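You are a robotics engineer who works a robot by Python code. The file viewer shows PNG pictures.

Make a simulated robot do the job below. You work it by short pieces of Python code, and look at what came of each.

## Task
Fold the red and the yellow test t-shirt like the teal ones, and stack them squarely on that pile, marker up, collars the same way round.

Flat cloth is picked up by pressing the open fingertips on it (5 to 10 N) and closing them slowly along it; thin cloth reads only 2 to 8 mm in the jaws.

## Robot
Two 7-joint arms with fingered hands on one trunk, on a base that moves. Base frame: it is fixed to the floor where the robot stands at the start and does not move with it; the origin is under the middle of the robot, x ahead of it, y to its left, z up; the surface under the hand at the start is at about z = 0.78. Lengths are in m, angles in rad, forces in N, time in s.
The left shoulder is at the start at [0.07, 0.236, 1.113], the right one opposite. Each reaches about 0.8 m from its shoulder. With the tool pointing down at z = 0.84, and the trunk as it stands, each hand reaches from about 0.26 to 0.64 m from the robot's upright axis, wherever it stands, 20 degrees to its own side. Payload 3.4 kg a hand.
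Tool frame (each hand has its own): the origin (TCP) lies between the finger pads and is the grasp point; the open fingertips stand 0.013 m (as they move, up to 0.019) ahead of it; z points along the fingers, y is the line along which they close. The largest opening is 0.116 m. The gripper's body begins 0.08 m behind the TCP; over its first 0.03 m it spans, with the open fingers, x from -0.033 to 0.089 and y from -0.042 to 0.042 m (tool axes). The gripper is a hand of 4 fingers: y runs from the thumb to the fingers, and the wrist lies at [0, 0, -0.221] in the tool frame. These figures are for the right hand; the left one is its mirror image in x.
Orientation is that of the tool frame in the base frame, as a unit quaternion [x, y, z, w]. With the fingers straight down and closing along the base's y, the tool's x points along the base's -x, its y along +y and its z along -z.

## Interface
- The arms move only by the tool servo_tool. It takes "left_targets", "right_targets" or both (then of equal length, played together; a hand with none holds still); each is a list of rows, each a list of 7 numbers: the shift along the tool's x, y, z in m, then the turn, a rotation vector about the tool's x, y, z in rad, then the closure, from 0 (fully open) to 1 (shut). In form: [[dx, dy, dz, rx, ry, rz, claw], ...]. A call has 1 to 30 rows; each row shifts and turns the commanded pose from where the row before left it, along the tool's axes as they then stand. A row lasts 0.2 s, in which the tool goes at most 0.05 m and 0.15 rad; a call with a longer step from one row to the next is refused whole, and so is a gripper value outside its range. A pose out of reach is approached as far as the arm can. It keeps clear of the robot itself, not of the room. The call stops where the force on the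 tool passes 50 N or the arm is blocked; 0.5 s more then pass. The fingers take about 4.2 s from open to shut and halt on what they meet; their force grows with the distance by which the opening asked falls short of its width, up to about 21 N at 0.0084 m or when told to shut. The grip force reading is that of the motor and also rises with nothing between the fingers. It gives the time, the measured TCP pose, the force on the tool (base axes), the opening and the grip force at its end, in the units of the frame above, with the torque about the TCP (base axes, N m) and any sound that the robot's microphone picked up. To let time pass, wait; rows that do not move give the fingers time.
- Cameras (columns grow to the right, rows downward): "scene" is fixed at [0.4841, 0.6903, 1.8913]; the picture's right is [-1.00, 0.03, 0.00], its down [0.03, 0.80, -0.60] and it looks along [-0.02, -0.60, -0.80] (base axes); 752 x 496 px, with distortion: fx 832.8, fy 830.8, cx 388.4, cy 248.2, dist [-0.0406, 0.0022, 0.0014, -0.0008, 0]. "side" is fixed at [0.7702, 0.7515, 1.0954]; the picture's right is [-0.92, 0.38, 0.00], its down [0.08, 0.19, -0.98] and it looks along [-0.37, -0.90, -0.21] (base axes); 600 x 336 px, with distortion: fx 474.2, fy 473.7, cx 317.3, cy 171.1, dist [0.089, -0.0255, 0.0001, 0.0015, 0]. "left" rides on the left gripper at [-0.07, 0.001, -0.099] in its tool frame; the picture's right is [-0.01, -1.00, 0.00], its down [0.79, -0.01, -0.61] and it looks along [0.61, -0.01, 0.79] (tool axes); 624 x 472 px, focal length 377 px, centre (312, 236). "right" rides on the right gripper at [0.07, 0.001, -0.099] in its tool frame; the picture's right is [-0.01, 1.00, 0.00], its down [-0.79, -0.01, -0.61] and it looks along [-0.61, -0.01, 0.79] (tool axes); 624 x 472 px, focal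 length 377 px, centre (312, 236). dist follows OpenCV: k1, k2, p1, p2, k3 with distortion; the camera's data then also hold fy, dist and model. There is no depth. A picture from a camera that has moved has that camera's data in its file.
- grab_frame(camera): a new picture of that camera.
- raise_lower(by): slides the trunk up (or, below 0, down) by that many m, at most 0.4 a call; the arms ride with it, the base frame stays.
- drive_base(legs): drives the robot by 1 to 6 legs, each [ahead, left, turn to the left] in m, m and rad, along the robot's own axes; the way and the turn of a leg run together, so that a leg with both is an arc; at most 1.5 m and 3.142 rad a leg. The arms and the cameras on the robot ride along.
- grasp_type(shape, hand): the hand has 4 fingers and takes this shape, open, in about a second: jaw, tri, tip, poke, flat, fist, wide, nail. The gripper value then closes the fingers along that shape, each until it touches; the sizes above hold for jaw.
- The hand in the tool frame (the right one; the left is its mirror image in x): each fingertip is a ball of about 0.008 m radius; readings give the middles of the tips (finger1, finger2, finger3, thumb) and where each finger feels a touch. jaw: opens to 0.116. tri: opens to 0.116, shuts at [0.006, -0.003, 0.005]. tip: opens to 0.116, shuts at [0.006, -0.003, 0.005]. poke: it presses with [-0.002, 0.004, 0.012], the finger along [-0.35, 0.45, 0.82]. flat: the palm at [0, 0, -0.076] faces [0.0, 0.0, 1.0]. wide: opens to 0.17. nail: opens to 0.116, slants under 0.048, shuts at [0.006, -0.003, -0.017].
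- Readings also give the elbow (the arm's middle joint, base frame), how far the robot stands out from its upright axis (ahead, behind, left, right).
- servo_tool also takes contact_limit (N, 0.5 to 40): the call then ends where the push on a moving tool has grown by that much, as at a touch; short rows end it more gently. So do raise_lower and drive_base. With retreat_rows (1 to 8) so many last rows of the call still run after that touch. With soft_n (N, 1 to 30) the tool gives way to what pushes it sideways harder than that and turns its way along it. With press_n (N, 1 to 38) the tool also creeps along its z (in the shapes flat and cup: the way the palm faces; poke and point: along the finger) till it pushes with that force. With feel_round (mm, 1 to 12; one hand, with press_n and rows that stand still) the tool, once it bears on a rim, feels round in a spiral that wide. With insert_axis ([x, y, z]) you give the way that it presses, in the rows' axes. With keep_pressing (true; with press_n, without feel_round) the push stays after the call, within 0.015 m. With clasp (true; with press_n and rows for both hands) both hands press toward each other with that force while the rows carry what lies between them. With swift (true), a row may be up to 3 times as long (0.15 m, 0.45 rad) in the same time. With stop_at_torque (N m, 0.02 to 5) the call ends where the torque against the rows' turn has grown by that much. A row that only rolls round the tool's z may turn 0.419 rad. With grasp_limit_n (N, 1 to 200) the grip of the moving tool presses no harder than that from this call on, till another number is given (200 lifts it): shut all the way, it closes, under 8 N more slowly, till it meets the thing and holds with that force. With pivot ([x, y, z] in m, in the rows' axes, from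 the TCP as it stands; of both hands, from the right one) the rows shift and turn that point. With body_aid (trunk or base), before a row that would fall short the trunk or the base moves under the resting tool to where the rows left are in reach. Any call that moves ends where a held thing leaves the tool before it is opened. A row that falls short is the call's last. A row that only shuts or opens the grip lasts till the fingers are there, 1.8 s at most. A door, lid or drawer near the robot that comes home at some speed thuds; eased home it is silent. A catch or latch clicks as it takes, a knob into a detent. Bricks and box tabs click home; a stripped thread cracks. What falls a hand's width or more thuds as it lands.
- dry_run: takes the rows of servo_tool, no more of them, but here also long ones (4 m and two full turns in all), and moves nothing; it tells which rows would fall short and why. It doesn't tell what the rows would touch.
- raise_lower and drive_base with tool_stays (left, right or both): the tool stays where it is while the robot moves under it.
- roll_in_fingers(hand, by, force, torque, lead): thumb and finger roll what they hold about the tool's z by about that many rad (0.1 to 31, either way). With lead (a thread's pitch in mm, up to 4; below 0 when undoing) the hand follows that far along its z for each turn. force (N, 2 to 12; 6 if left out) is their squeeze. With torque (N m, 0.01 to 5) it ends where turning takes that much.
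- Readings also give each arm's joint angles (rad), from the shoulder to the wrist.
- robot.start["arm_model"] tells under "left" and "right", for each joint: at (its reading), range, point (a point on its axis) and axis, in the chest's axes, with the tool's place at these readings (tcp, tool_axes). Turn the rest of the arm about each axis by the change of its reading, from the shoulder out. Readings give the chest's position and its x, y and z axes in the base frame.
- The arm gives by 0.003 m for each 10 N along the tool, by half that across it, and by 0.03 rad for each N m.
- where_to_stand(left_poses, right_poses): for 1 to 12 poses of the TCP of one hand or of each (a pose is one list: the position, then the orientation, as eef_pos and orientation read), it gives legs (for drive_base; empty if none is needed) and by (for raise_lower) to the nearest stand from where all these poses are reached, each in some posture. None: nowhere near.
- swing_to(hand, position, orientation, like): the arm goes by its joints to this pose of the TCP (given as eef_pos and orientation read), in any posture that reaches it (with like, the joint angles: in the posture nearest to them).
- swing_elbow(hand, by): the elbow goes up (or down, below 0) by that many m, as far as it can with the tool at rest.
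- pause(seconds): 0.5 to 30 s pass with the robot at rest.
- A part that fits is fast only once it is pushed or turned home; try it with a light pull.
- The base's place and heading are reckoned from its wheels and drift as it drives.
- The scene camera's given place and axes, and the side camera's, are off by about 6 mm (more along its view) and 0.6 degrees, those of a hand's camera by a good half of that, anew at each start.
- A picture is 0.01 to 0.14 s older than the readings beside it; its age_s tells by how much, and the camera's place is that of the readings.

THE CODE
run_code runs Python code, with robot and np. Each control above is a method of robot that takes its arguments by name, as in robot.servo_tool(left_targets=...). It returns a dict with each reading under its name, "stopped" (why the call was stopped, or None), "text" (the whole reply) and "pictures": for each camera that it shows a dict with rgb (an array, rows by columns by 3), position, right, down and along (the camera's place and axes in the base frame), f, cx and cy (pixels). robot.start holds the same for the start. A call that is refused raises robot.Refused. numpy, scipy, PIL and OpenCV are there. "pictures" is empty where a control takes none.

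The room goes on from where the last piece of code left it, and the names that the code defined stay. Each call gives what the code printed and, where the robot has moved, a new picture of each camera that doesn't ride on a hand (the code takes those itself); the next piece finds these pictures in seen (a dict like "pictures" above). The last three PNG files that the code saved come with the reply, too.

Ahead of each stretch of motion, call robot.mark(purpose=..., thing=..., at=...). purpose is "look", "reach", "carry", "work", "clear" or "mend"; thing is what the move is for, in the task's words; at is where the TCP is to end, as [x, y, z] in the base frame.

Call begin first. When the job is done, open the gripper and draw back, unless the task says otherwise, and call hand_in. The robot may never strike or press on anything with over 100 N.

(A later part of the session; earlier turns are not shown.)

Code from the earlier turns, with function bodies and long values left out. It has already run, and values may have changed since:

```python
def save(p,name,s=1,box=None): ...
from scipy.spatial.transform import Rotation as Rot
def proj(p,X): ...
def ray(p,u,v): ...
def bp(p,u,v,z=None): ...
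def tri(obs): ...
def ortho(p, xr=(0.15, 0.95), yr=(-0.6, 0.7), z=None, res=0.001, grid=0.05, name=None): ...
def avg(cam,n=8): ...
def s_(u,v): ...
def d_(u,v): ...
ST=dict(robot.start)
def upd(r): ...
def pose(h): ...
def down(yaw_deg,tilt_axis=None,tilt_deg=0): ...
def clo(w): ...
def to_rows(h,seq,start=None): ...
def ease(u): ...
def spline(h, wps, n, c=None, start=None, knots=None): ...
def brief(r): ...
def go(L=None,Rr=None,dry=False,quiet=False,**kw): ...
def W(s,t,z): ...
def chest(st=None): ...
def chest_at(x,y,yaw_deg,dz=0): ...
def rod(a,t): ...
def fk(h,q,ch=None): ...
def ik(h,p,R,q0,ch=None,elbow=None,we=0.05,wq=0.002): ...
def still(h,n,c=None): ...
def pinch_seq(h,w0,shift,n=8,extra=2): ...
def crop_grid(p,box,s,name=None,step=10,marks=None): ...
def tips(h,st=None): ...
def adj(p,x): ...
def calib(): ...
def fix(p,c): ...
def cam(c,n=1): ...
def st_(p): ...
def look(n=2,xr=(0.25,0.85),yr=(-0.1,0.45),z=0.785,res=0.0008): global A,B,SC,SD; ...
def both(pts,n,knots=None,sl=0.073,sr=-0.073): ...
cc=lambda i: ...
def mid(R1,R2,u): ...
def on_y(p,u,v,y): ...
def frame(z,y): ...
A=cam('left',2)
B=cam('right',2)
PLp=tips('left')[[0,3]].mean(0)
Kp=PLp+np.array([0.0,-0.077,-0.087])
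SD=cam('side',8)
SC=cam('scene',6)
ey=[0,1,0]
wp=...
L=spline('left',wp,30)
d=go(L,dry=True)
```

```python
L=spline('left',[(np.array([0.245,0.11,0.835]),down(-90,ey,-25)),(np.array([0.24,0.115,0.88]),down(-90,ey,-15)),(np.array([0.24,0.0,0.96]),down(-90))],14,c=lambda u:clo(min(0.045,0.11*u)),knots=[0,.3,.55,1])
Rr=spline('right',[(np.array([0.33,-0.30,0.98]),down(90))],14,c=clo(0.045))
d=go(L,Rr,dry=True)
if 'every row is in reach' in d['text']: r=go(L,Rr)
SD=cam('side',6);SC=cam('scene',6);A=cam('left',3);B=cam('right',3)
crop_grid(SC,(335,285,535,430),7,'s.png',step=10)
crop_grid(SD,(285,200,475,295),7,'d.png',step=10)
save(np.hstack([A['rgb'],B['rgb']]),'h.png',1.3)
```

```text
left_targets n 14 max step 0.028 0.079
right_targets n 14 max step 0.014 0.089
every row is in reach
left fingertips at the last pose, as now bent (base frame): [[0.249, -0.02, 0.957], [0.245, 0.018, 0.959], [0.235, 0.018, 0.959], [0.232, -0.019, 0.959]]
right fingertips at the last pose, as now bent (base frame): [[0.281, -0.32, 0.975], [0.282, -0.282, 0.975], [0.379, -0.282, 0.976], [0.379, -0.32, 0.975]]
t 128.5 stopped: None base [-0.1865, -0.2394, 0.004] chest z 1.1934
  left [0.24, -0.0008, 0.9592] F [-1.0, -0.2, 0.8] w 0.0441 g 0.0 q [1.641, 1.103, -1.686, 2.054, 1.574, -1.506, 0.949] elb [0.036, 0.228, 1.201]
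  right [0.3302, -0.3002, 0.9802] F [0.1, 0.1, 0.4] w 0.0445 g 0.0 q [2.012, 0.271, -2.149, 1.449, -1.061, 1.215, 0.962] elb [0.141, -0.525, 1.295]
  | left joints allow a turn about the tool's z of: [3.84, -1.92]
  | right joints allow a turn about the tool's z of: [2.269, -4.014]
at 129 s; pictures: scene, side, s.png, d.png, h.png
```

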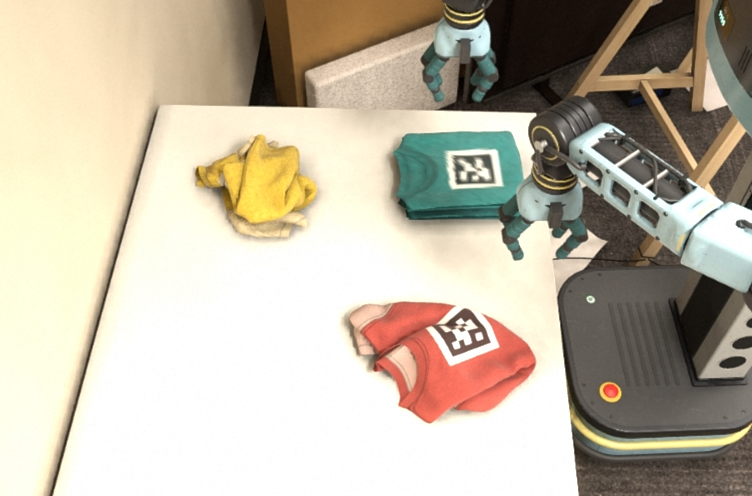

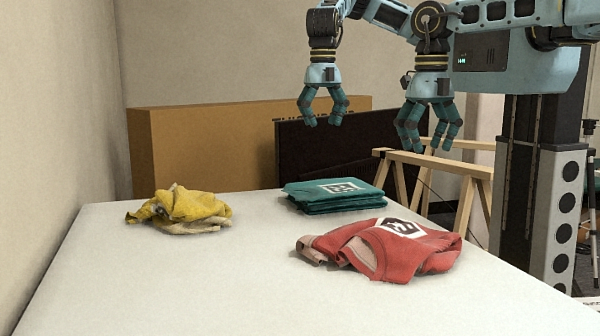

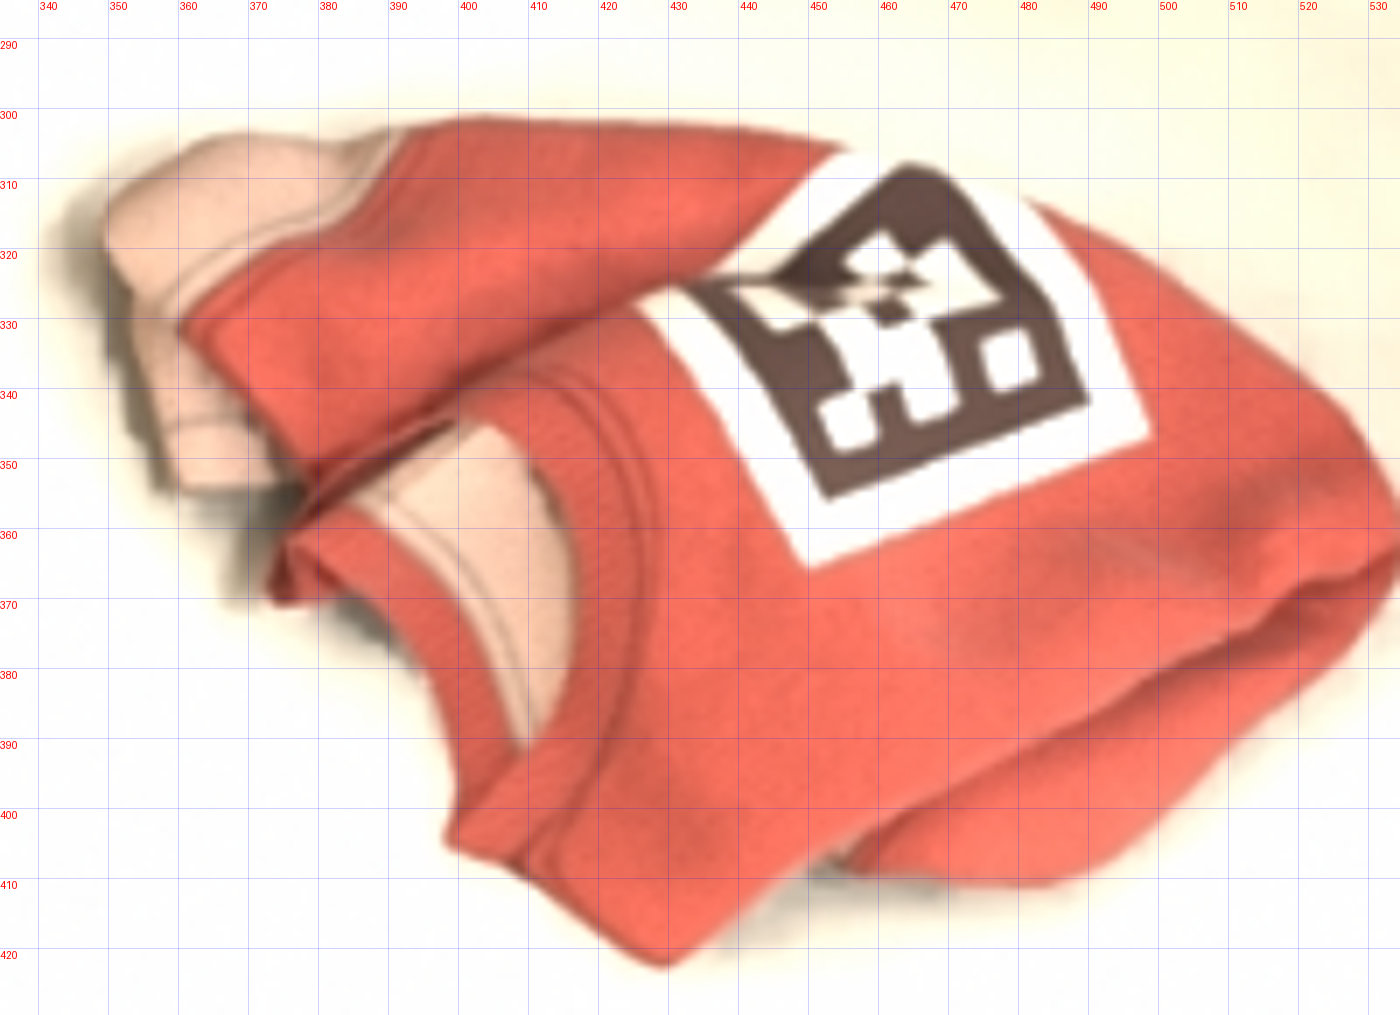

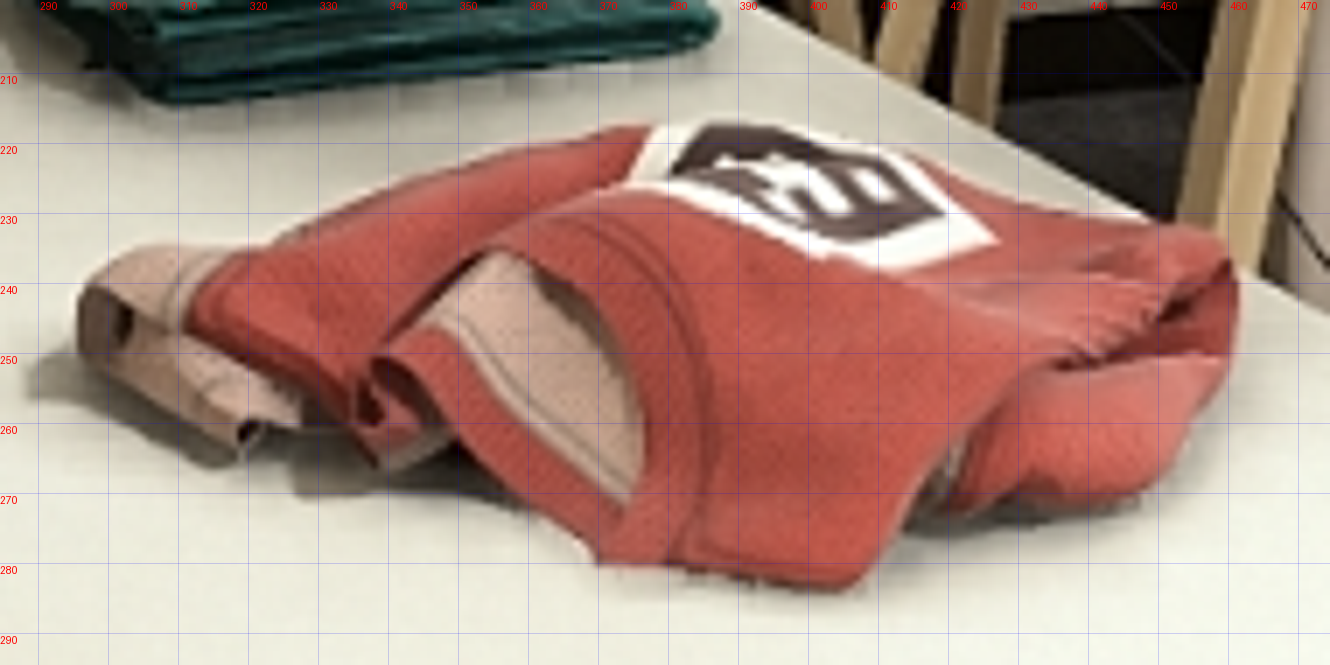

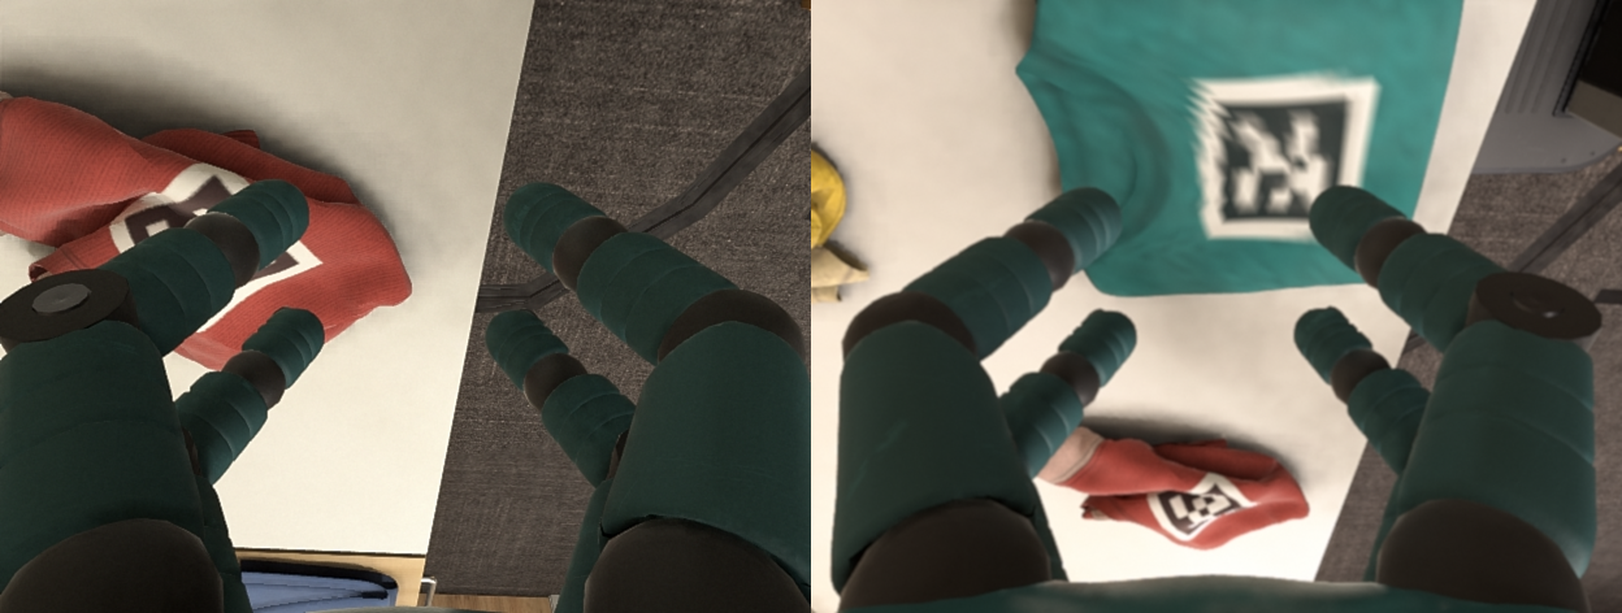

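```python
KP={}
for n,a,b in [('nsh',(360,331),(311,245)),('nfold',(350,318),(299,241)),('nfold2',(388,304),(322,235)),('nseam',(377,351),(333,258)),('ncuff',(360,354),(319,263)),('fcorner',(429,422),(405,283.5)),('ftip',(398,405),(370,280)),('mark',(450,365.5),(411,238)),('mark2',(499,347),(427,234))]:
    X,e=tri([(SC,*a),(SD,*b)]); KP[n]=X; print(n,X.round(3),e)
T=np.vstack([tips('left'),tips('right')])
a=crop_grid(SC,(490,200,600,270),7,marks=T); b=crop_grid(SC,(410,45,520,115),7,marks=T)
c=crop_grid(SD,(380,100,490,170),7,marks=T); d=crop_grid(SD,(270,75,380,145),7,marks=T)
save(np.vstack([np.hstack([np.array(a),np.array(b)]),np.hstack([np.array(c),np.array(d)])]),'m.png')
ortho(SC,xr=(0.2,0.56),yr=(-0.08,0.24),z=0.8,res=0.0004,name='o.png',grid=0.02)
```

```text
nsh [0.498 0.043 0.806] [array([0.1, 0. ]), array([-0.1,  0. ])]
nfold [0.512 0.021 0.808] [array([0.5, 0.2]), array([-0.4, -0.1])]
nfold2 [ 0.455 -0.008  0.8  ] [array([-0.6, -0.4]), array([0.6, 0.2])]
nseam [0.471 0.071 0.789] [array([1.2, 0.7]), array([-1.2, -0.4])]
ncuff [0.497 0.072 0.785] [array([1.1, 0.7]), array([-1.1, -0.3])]
fcorner [0.401 0.183 0.781] [array([0.1, 0. ]), array([-0.1,  0. ])]
ftip [0.445 0.155 0.782] [array([-0.1, -0.1]), array([0.1, 0.1])]
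mark [0.364 0.125 0.831] [array([4.3, 3.5]), array([-4.7, -1.6])]
mark2 [0.292 0.08  0.81 ] [array([0.1, 0.1]), array([-0.1, -0. ])]
at 129 s; pictures: m.png, o.png
```

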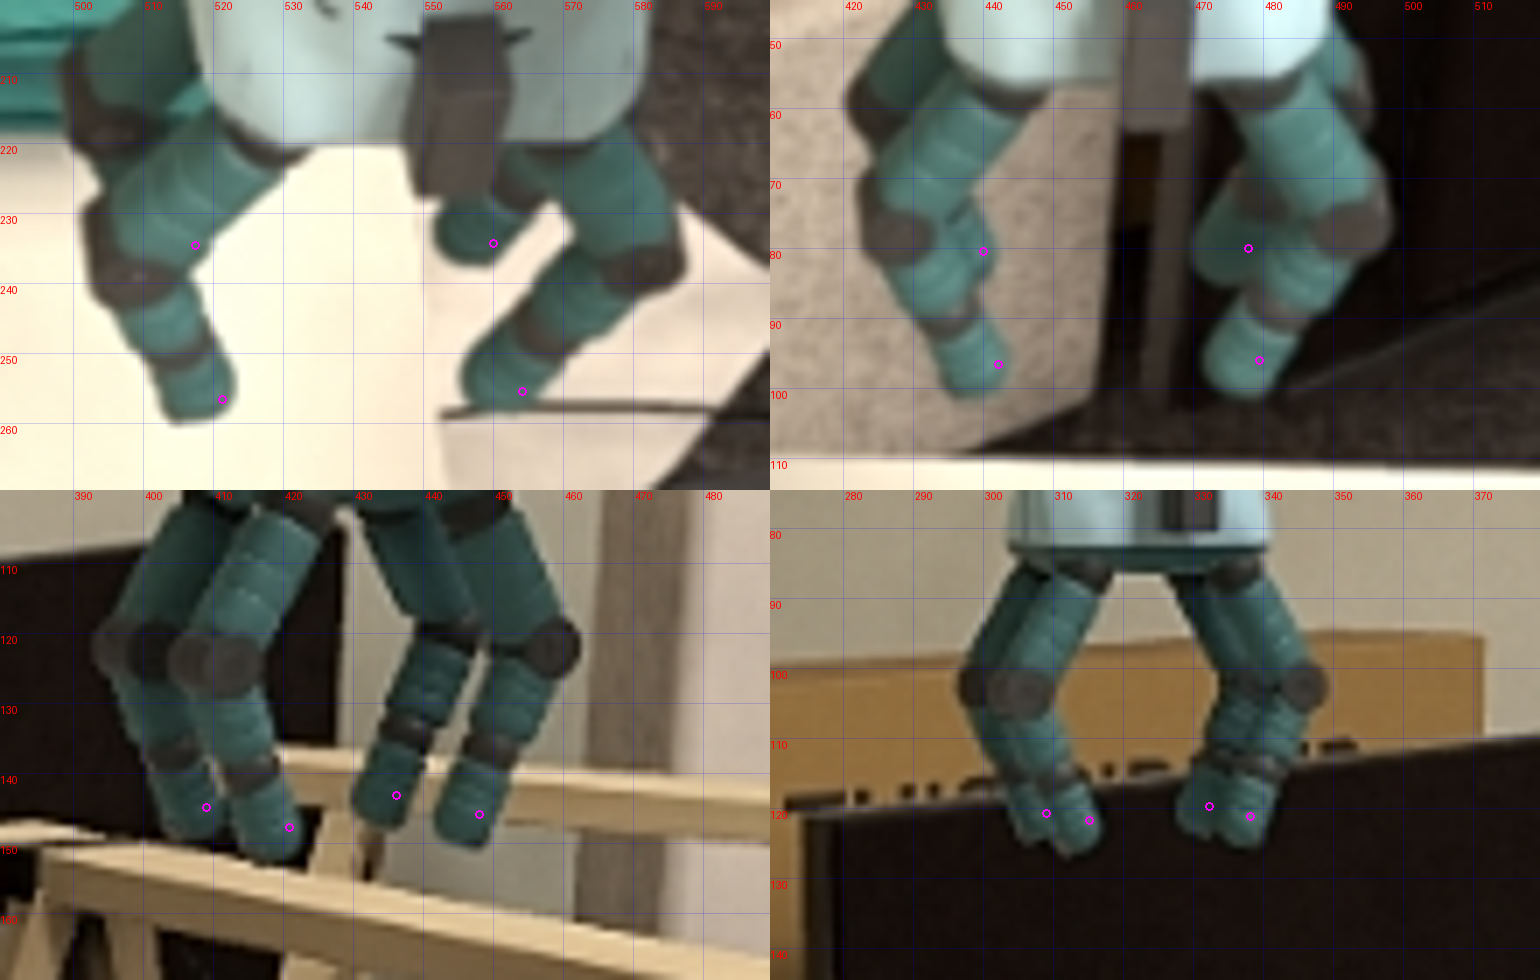

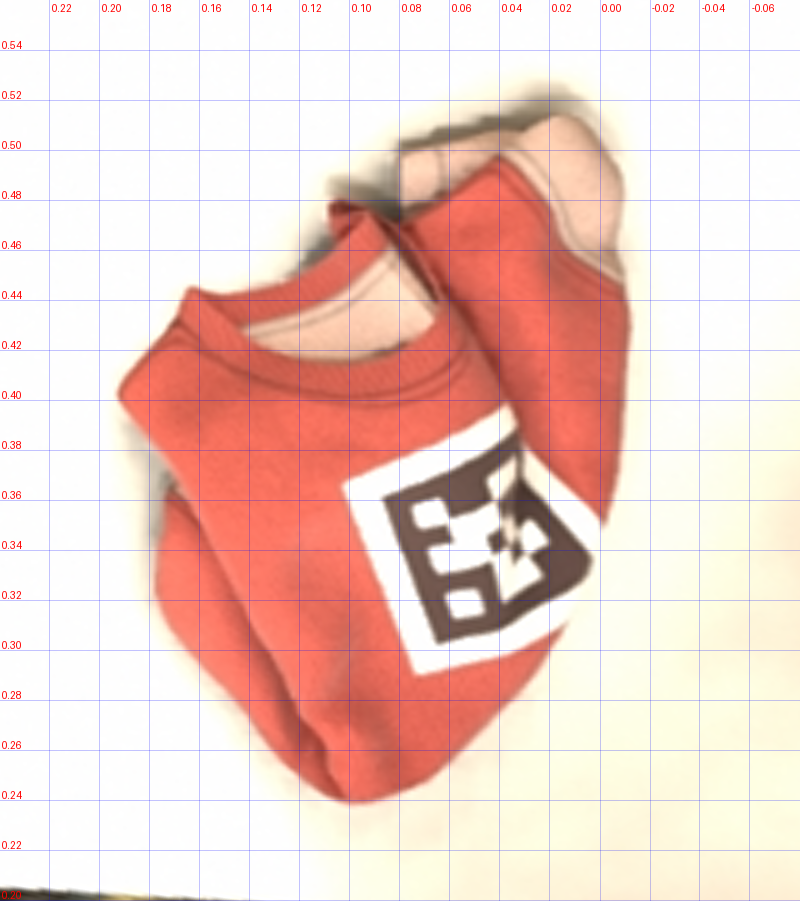

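```python
def drive_to(x,y,hd_deg=0,**kw):
    bx,by,th=ST['robot x, y, heading']; dth=np.radians(hd_deg)-th
    D=np.array([x-bx,y-by]); a=th+dth/2; v=np.array([[np.cos(a),np.sin(a)],[-np.sin(a),np.cos(a)]])@D/np.sinc(dth/2/np.pi)
    r=upd(robot.drive_base(legs=[[float(v[0]),float(v[1]),float(dth)]],**kw)); brief(r); return r
robot.mark(purpose="mend",thing="red t-shirt shoulders",at=[0.412,0.158,0.795])
drive_to(-0.03,0.11,0)
n=np.array([np.cos(np.radians(45)),np.sin(np.radians(45)),0])
GL=np.array([0.421,0.170,0])-n*0.016; GR=np.array([0.490,0.029,0])
pL,RL=pose('left')
L=spline('left',[(np.array([0.40,0.26,0.93]),down(-160)),(GL+[0,0,0.86],down(-225))],27,c=clo(0.036),knots=[0,.52,1])
Rr=spline('right',[(GR+[0,0,0.865],down(95))],27,c=clo(0.044))
d=go(L,Rr,dry=True)
if 'every row is in reach' in d['text']: r=go(L,Rr)
def aim(zl=0.79,zr=0.79,s=1.3):
    global A,B
    A=cam('left',3);B=cam('right',3)
    TL=tips('left');TR=tips('right');TL[:,2]=zl;TR[:,2]=zr
    save(np.hstack([np.array(crop_grid(A,(0,0,624,472),s,step=50,marks=TL)),np.array(crop_grid(B,(0,0,624,472),s,step=50,marks=TR))]),'h.png')
aim(0.788,0.80)
```

```text
t 131.4 stopped: None base [-0.0186, 0.1214, -0.009] chest z 1.1933
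  left [0.4018, 0.3561, 0.9592] F [-0.7, -0.4, 0.1] w 0.0441 g 0.0 q [1.641, 1.103, -1.684, 2.056, 1.574, -1.508, 0.949] elb [0.201, 0.587, 1.201]
  right [0.488, 0.0549, 0.9802] F [-0.4, 0.0, -0.4] w 0.0445 g 0.0 q [2.012, 0.272, -2.149, 1.449, -1.061, 1.215, 0.96] elb [0.295, -0.168, 1.295]
left_targets n 27 max step 0.013 0.139
right_targets n 27 max step 0.007 0.006
every row is in reach
left fingertips at the last pose, as now bent (base frame): [[0.375, 0.15, 0.855], [0.402, 0.123, 0.855], [0.444, 0.166, 0.855], [0.418, 0.192, 0.855]]
right fingertips at the last pose, as now bent (base frame): [[0.46, 0.007, 0.86], [0.458, 0.045, 0.86], [0.518, 0.05, 0.861], [0.521, 0.012, 0.86]]
t 138.0 stopped: None base [-0.0186, 0.1215, -0.009] chest z 1.1937
  left [0.4097, 0.1584, 0.8604] F [-0.5, 0.1, 1.0] w 0.0351 g 0.1 q [1.464, 0.408, -1.789, 1.707, 1.433, -1.33, -1.018] elb [0.311, 0.437, 1.16]
  right [0.4893, 0.0284, 0.8655] F [0.0, 0.2, 0.2] w 0.0445 g 0.1 q [1.77, 0.3, -2.197, 1.417, -1.257, 1.056, 0.878] elb [0.31, -0.177, 1.23]
  | left joints allow a turn about the tool's z of: [1.92, -4.014]
  | right joints allow a turn about the tool's z of: [2.269, -3.84]
at 138 s; pictures: scene, side, h.png
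```

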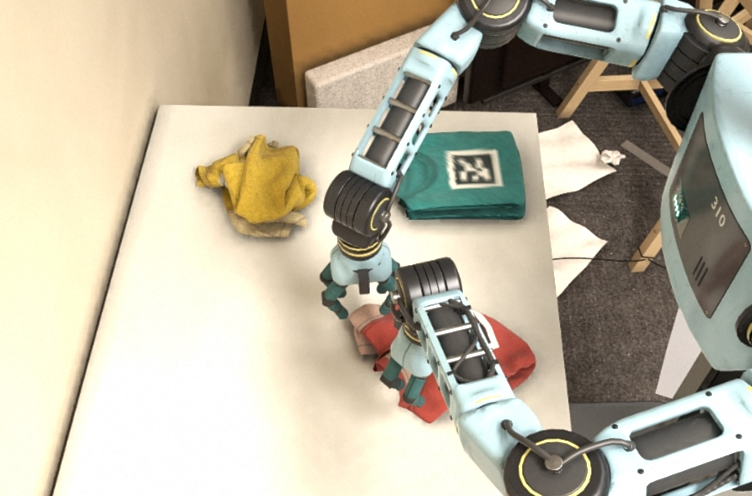

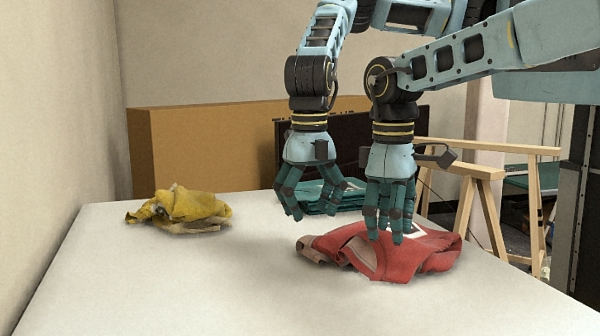

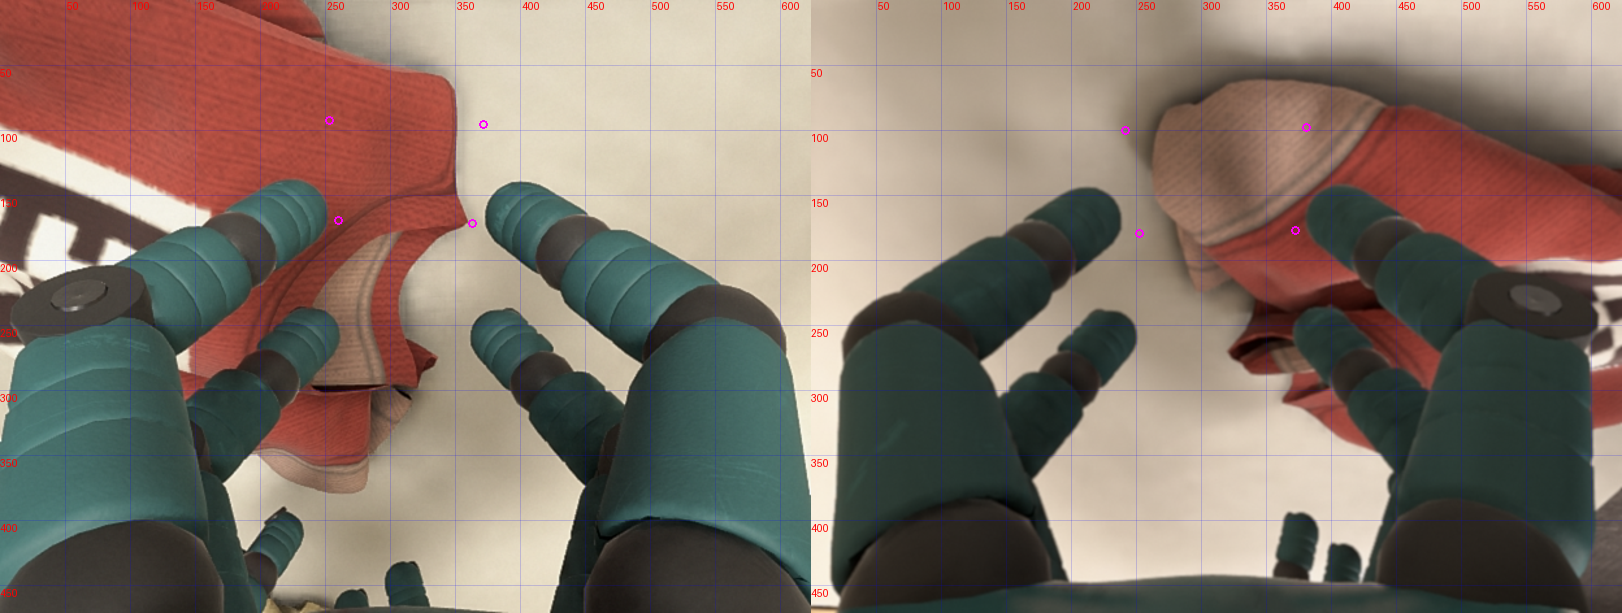

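```python
def grab(pl=None,pr=None,wl=None,wr=None,shl=None,shr=None,F=7,n=5,npress=6):
    L=spline('left',[pl],n) if pl else None; Rr=spline('right',[pr],n) if pr else None
    r=go(L,Rr,quiet=True)
    r=go(still('left',npress) if pl else None,still('right',npress) if pr else None,press_n=F,quiet=True)
    print('pressed',r['left_eef_pos'],r['left_force'],r['right_eef_pos'],r['right_force'])
    k=int(np.ceil(max(wl or 0,wr or 0)/0.0046))+1
    r=go(pinch_seq('left',wl,shl,n=k) if pl else None,pinch_seq('right',wr,shr,n=k) if pr else None,press_n=F)
    print(r['left_fingertips'],r['right_fingertips'])
    return r
def closeup():
    global A,B
    A=cam('left',2);B=cam('right',2)
    save(np.hstack([A['rgb'][60:360,140:484],B['rgb'][60:360,140:484]]),'h.png',2.2)
tt=np.array([-0.7071,0.7071,0])
r=grab((GL+tt*0.007+n*0.001+[0,0,0.805],down(-225)),(GR+[0,0,0.808],down(95)),0.036,0.044,-n*0.017,np.array([-0.02,-0.002,0]),n=6)
closeup()
```

```text
pressed [0.4048, 0.1636, 0.8005] [0.2, -0.4, 3.5] [0.4905, 0.0294, 0.7977] [0.0, 0.3, 2.7]
t 144.0 stopped: None base [-0.0186, 0.1215, -0.009] chest z 1.1937
  left [0.3937, 0.1526, 0.7941] F [0.4, 1.5, 7.0] w 0.0082 g 20.3 q [1.337, 0.358, -1.854, 1.641, 1.309, -1.234, -0.984] elb [0.308, 0.425, 1.124]
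  right [0.4718, 0.0281, 0.7947] F [1.7, 0.0, 6.8] w 0.014 g 21.0 q [1.639, 0.265, -2.258, 1.389, -1.354, 0.923, 0.935] elb [0.315, -0.168, 1.194]
  | left joints allow a turn about the tool's z of: [1.92, -4.712]
  | right joints allow a turn about the tool's z of: [2.094, -3.84]
[[-0.0179, 0.0031, 0.0011], [0.0184, 0.0043, 0.001], [0.0192, -0.0055, 0.0018], [-0.0184, -0.0073, 0.0015]] [[0.0186, 0.0064, 0.0005], [-0.0187, 0.0081, 0.0023], [-0.0187, -0.01, 0.0026], [0.0188, -0.0121, 0.0031]]
at 144 s; pictures: scene, side, h.png
```

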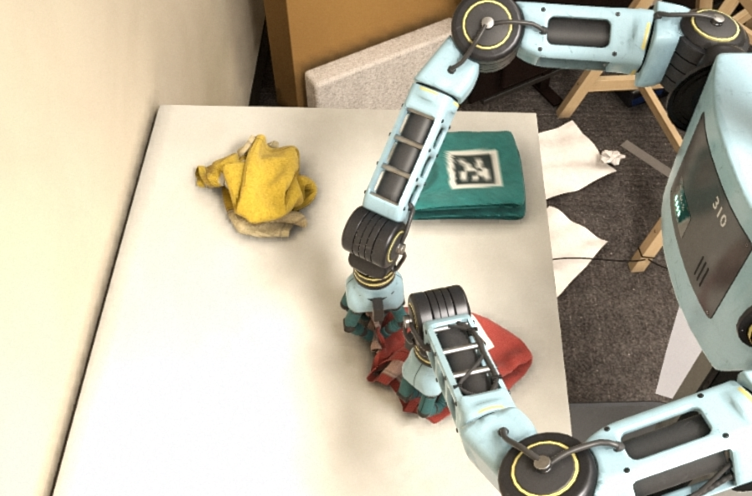

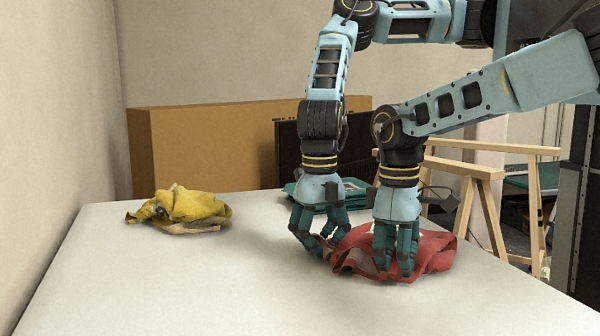

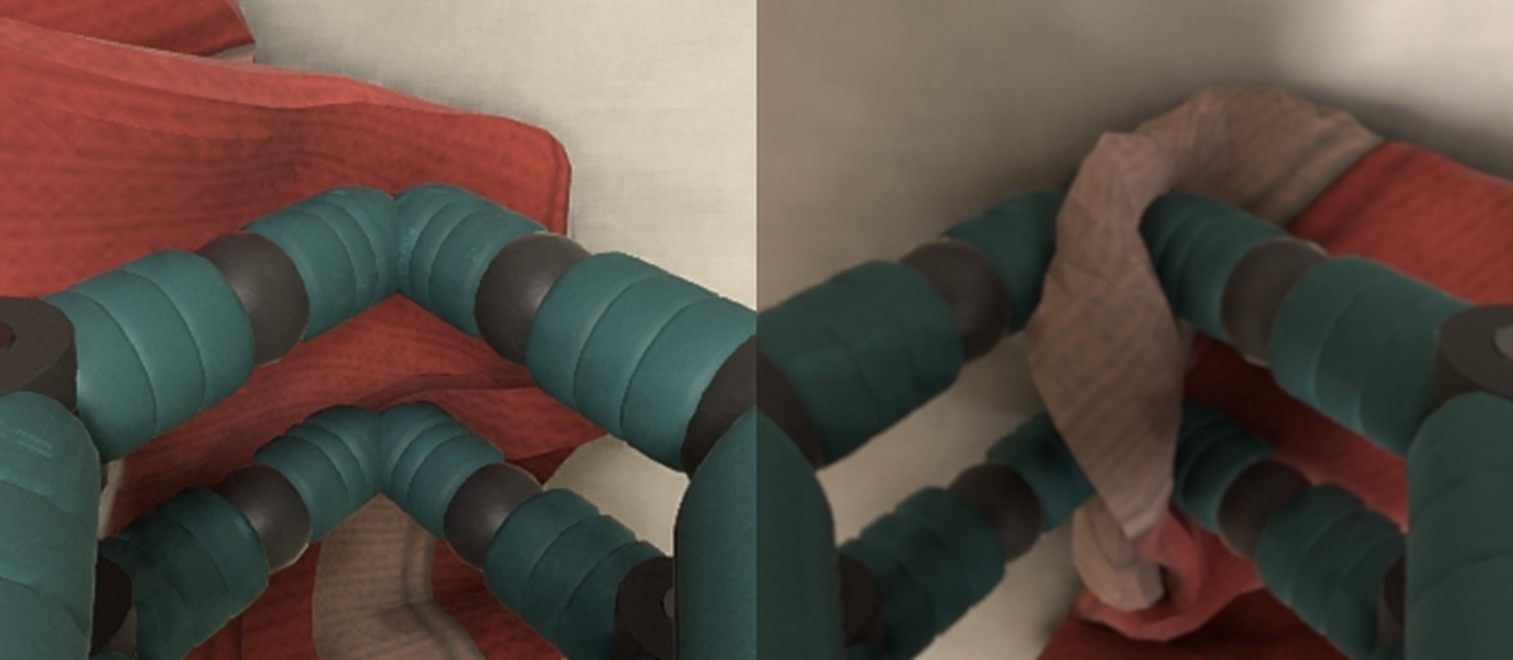

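```python
robot.mark(purpose="mend",thing="red t-shirt shoulders",at=[0.47,0.0,1.30])
pL,RL=pose('left'); pR,RR=pose('right')
RLg=down(-270,[1,0,0],-50)
L=spline('left',[(pL+[0,0,0.03],RL),(np.array([0.40,0.25,0.89]),mid(RL,RLg,0.4)),(np.array([0.46,0.27,0.93]),RLg)],22,c=lambda u:clo(min(0.07,0.14*u)),knots=[0,.2,.55,1])
Rr=spline('right',[(pR+[0,0,0.02],RR),(np.array([0.46,0.02,0.95]),down(92)),(np.array([0.46,0.0,1.13]),down(90,[1,0,0],30))],22,knots=[0,.2,.55,1])
d=go(L,Rr,dry=True)
if 'every row is in reach' in d['text']:
    r=go(L,Rr,quiet=True)
    r=upd(robot.raise_lower(by=0.19)); brief(r)
A=cam('left',2);B=cam('right',2);SD=cam('side',3);SC=cam('scene',3)
save(np.hstack([A['rgb'],B['rgb']]),'h.png',1.3)
```

```text
left_targets n 22 max step 0.031 0.108
right_targets n 22 max step 0.033 0.082
every row is in reach
left fingertips at the last pose, as now bent (base frame): [[0.456, 0.281, 0.912], [0.454, 0.257, 0.941], [0.464, 0.256, 0.941], [0.466, 0.28, 0.913]]
right fingertips at the last pose, as now bent (base frame): [[0.453, -0.016, 1.117], [0.452, 0.017, 1.135], [0.47, 0.017, 1.135], [0.472, -0.015, 1.115]]
t 151.8 stopped: None base [-0.0186, 0.1215, -0.009] chest z 1.3833
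  left [0.4599, 0.2697, 1.1171] F [-0.9, 0.3, -1.8] w 0.0702 g 0.1 q [1.236, 1.082, -1.518, 1.66, 2.264, -0.96, -2.922] elb [0.198, 0.584, 1.334]
  right [0.4599, 0.0003, 1.3164] F [1.1, -0.3, -1.9] w 0.014 g 21.0 q [2.082, 0.846, -1.848, 1.67, -0.85, 1.288, 0.738] elb [0.223, -0.303, 1.475]
at 152 s; pictures: scene, side, h.png
```

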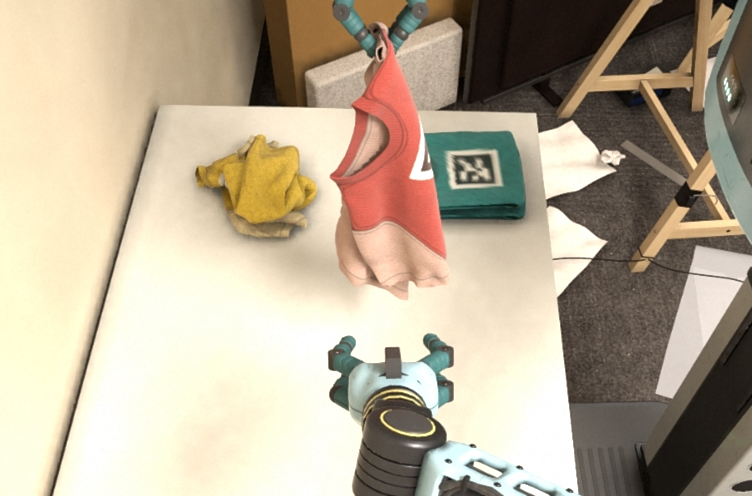

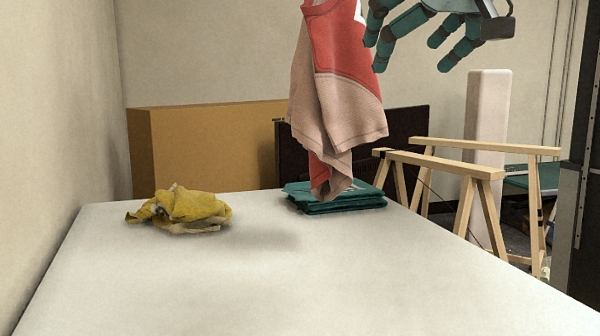

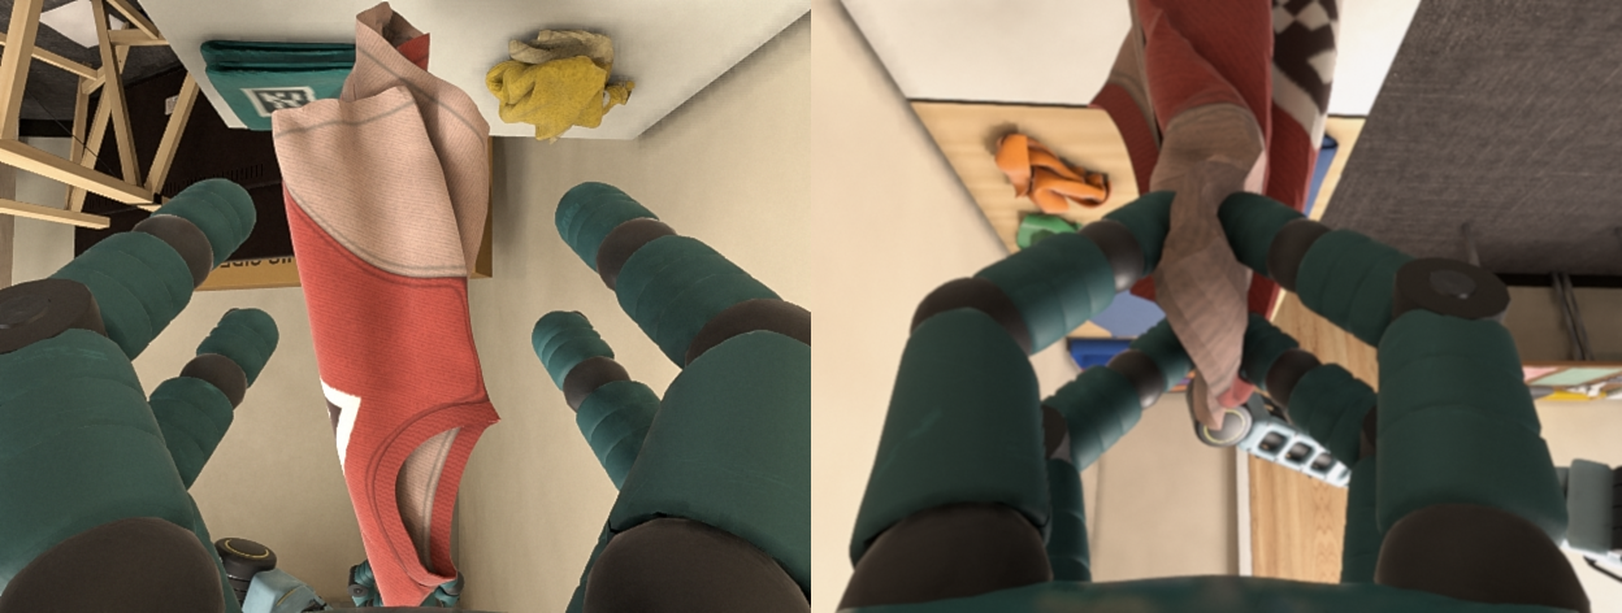

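```python
s=1.3
for n,o in dict(sh=[(A,467/s,277/s),(SC,353,231),(SD,313,72)],seam=[(A,380/s,270/s),(SC,385,223),(SD,340,76)],pit=[(A,285/s,182/s),(SC,444,257),(SD,381,103)],tip=[(A,499/s,418/s),(SC,331,177),(SD,301,8)],cuffA=[(A,273/s,110/s),(SC,447,282),(SD,388,134)],cuffB=[(A,405/s,87/s),(SC,404,281),(SD,342,151)]).items():
    X,e=tri(o); KP[n]=X; print(n,X.round(3),e)
print(pose('right')[0],np.linalg.norm(KP['sh']-pose('right')[0]))
crop_grid(SC,(320,150,460,310),6,'s.png',marks=[KP[k] for k in('sh','seam','pit','tip','cuffA','cuffB')])
crop_grid(SD,(275,0,405,210),5,'d.png',marks=[KP[k] for k in('sh','seam','pit','tip','cuffA','cuffB')])
```

```text
sh [0.502 0.072 1.092] [array([ 0.4, -0.9]), array([-1.4, -1. ]), array([ 1.5, -0. ])]
seam [0.453 0.058 1.086] [array([ 9.7, -0.7]), array([ 6.8, -0.1]), array([ 0.3, -0.4])]
pit [0.387 0.078 1.039] [array([3.8, 6.7]), array([0.5, 0.5]), array([1.6, 3. ])]
tip [0.522 0.068 1.184] [array([-1.1, -1.4]), array([0.1, 0.6]), array([-0.7, -1.2])]
cuffA [0.379 0.085 0.992] [array([2.8, 3.6]), array([1.4, 1. ]), array([0.1, 1.1])]
cuffB [0.449 0.063 0.965] [array([-13.3,   3.3]), array([-9.9,  0.8]), array([1.1, 1. ])]
[4.5990e-01 3.0000e-04 1.3164e+00] 0.23903277720472269
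at 152 s; pictures: s.png, d.png
```

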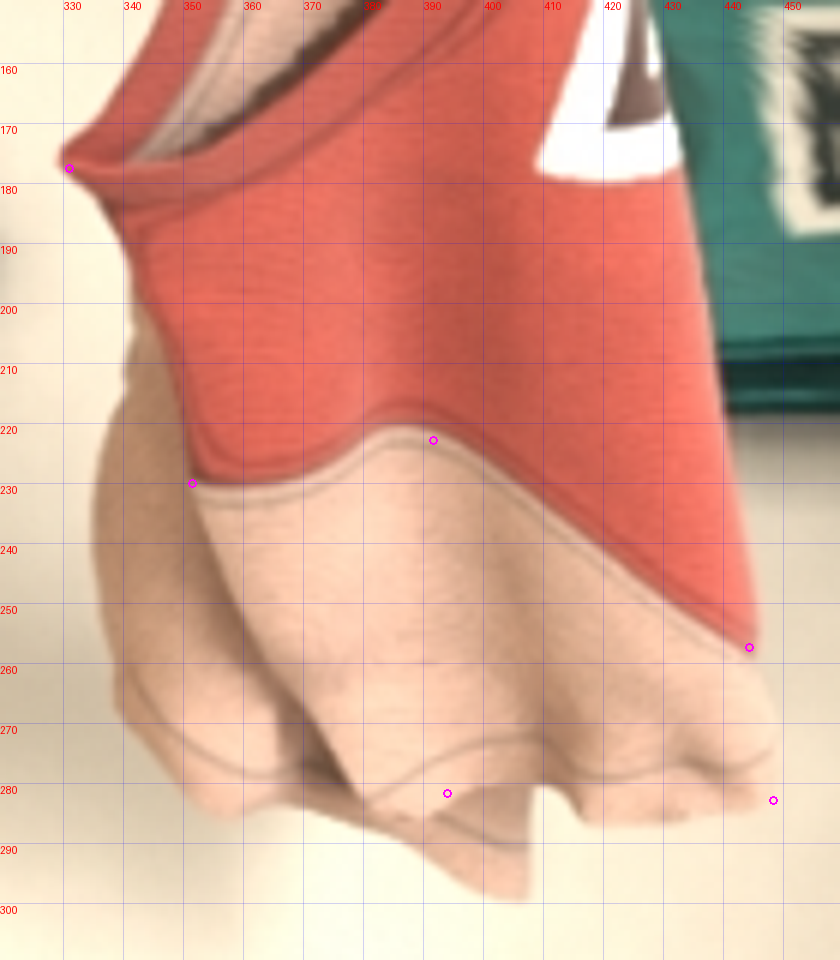

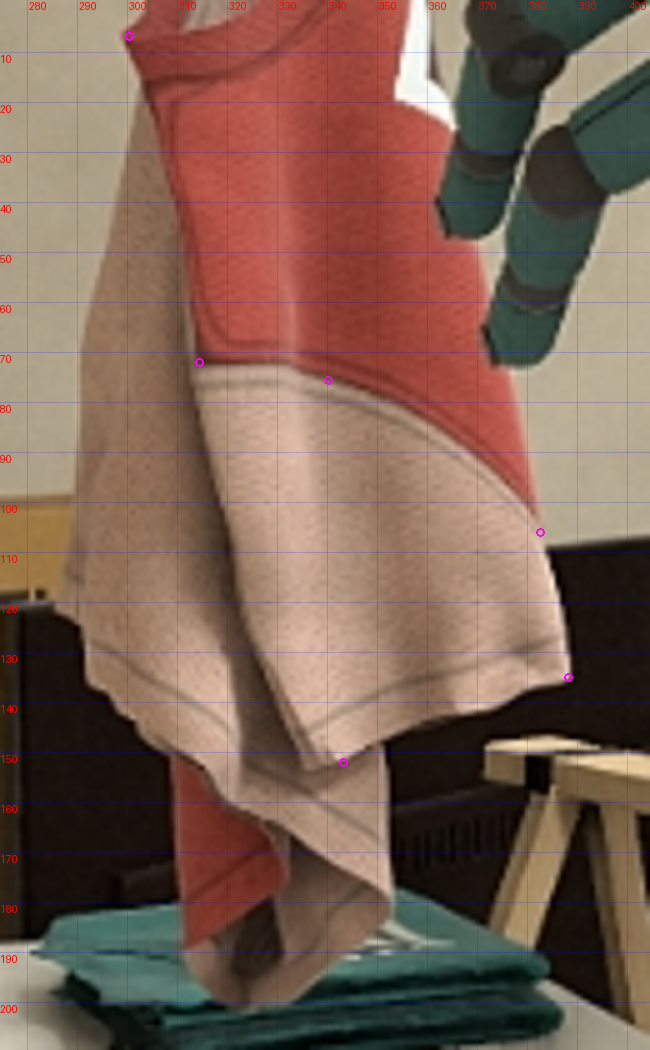

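```python
pR,RR=pose('right'); pL,RL=pose('left')
Rn=Rot.from_euler('z',75,degrees=True)*down(90,[1,0,0],22)
Rr=spline('right',[(np.array([0.46,0.0,1.316]),Rn)],18)
az=np.radians(75); out=np.array([np.cos(az),np.sin(az),0]); pit=np.radians(65)
zz=-out*np.sin(pit)+np.array([0,0,-np.cos(pit)]); side=np.cross([0,0,1],out)
for sgn in (1,-1):
    Rg=frame(zz,side*sgn); print(sgn,(RL.inv()*Rg).magnitude())
Rg=frame(zz,side); L=spline('left',[(np.array([0.435,0.20,1.125]),Rg)],18)
d=go(L,Rr,dry=True)
```

```text
1 0.3690160099666456
-1 3.0049003588977725
left_targets n 18 max step 0.007 0.033
right_targets n 18 max step 0.0 0.116
every row is in reach
left fingertips at the last pose, as now bent (base frame): [[0.394, 0.215, 1.106], [0.39, 0.199, 1.141], [0.473, 0.177, 1.141], [0.477, 0.192, 1.107]]
right fingertips at the last pose, as now bent (base frame): [[0.475, -0.011, 1.309], [0.44, -0.004, 1.322], [0.444, 0.013, 1.322], [0.478, 0.006, 1.307]]
at 152 s; pictures: scene, side
```

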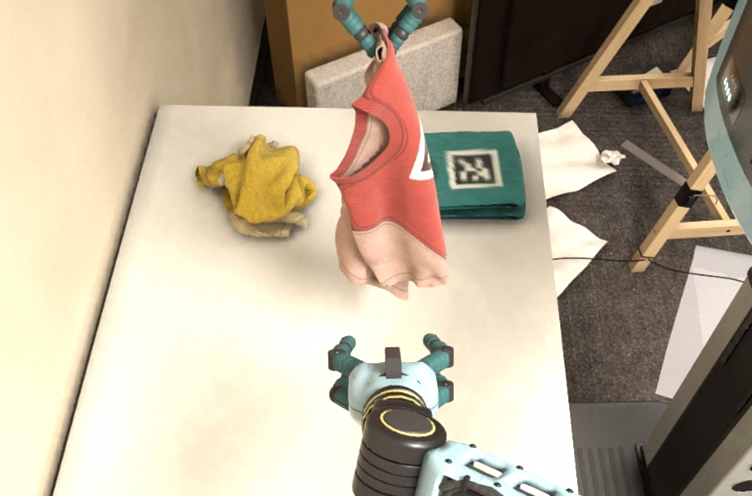

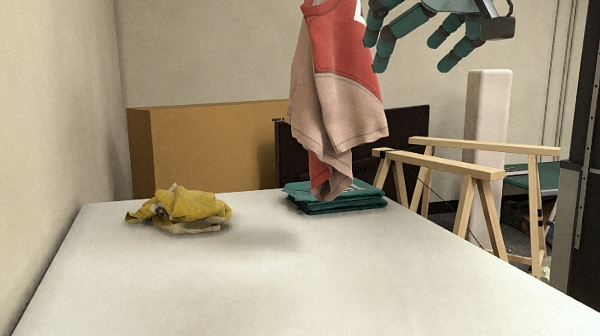

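```python
L=spline('left',[(np.array([0.435,0.20,1.125]),Rg)],18,c=clo(0.05))
r=go(L,Rr)
A=cam('left',2);SD=cam('side',3);SC=cam('scene',3)
print(robot.grab_frame(camera='left').get('time_s'))
crop_grid(A,(0,0,624,472),2,'h.png',step=50)
crop_grid(SC,(320,100,520,330),4,'s.png',step=20)
crop_grid(SD,(260,0,460,210),4,'d.png',step=20)
```

```text
t 157.0 stopped: None base [-0.0186, 0.1215, -0.009] chest z 1.3828
  left [0.4349, 0.2003, 1.126] F [-1.3, -0.1, -3.1] w 0.0499 g 0.1 q [0.691, 0.728, -0.796, 1.494, 2.063, -1.356, -3.005] elb [0.206, 0.522, 1.228]
  right [0.46, 0.0004, 1.317] F [-1.0, -0.4, -1.6] w 0.0137 g 21.6 q [1.941, 0.394, -1.73, 1.124, -0.923, 1.911, -0.52] elb [0.291, -0.196, 1.474]
  | left joints allow a turn about the tool's z of: [0.0, -6.283]
  | right joints allow a turn about the tool's z of: [3.84, -2.443]
None
at 157 s; pictures: scene, side, h.png, s.png, d.png
```

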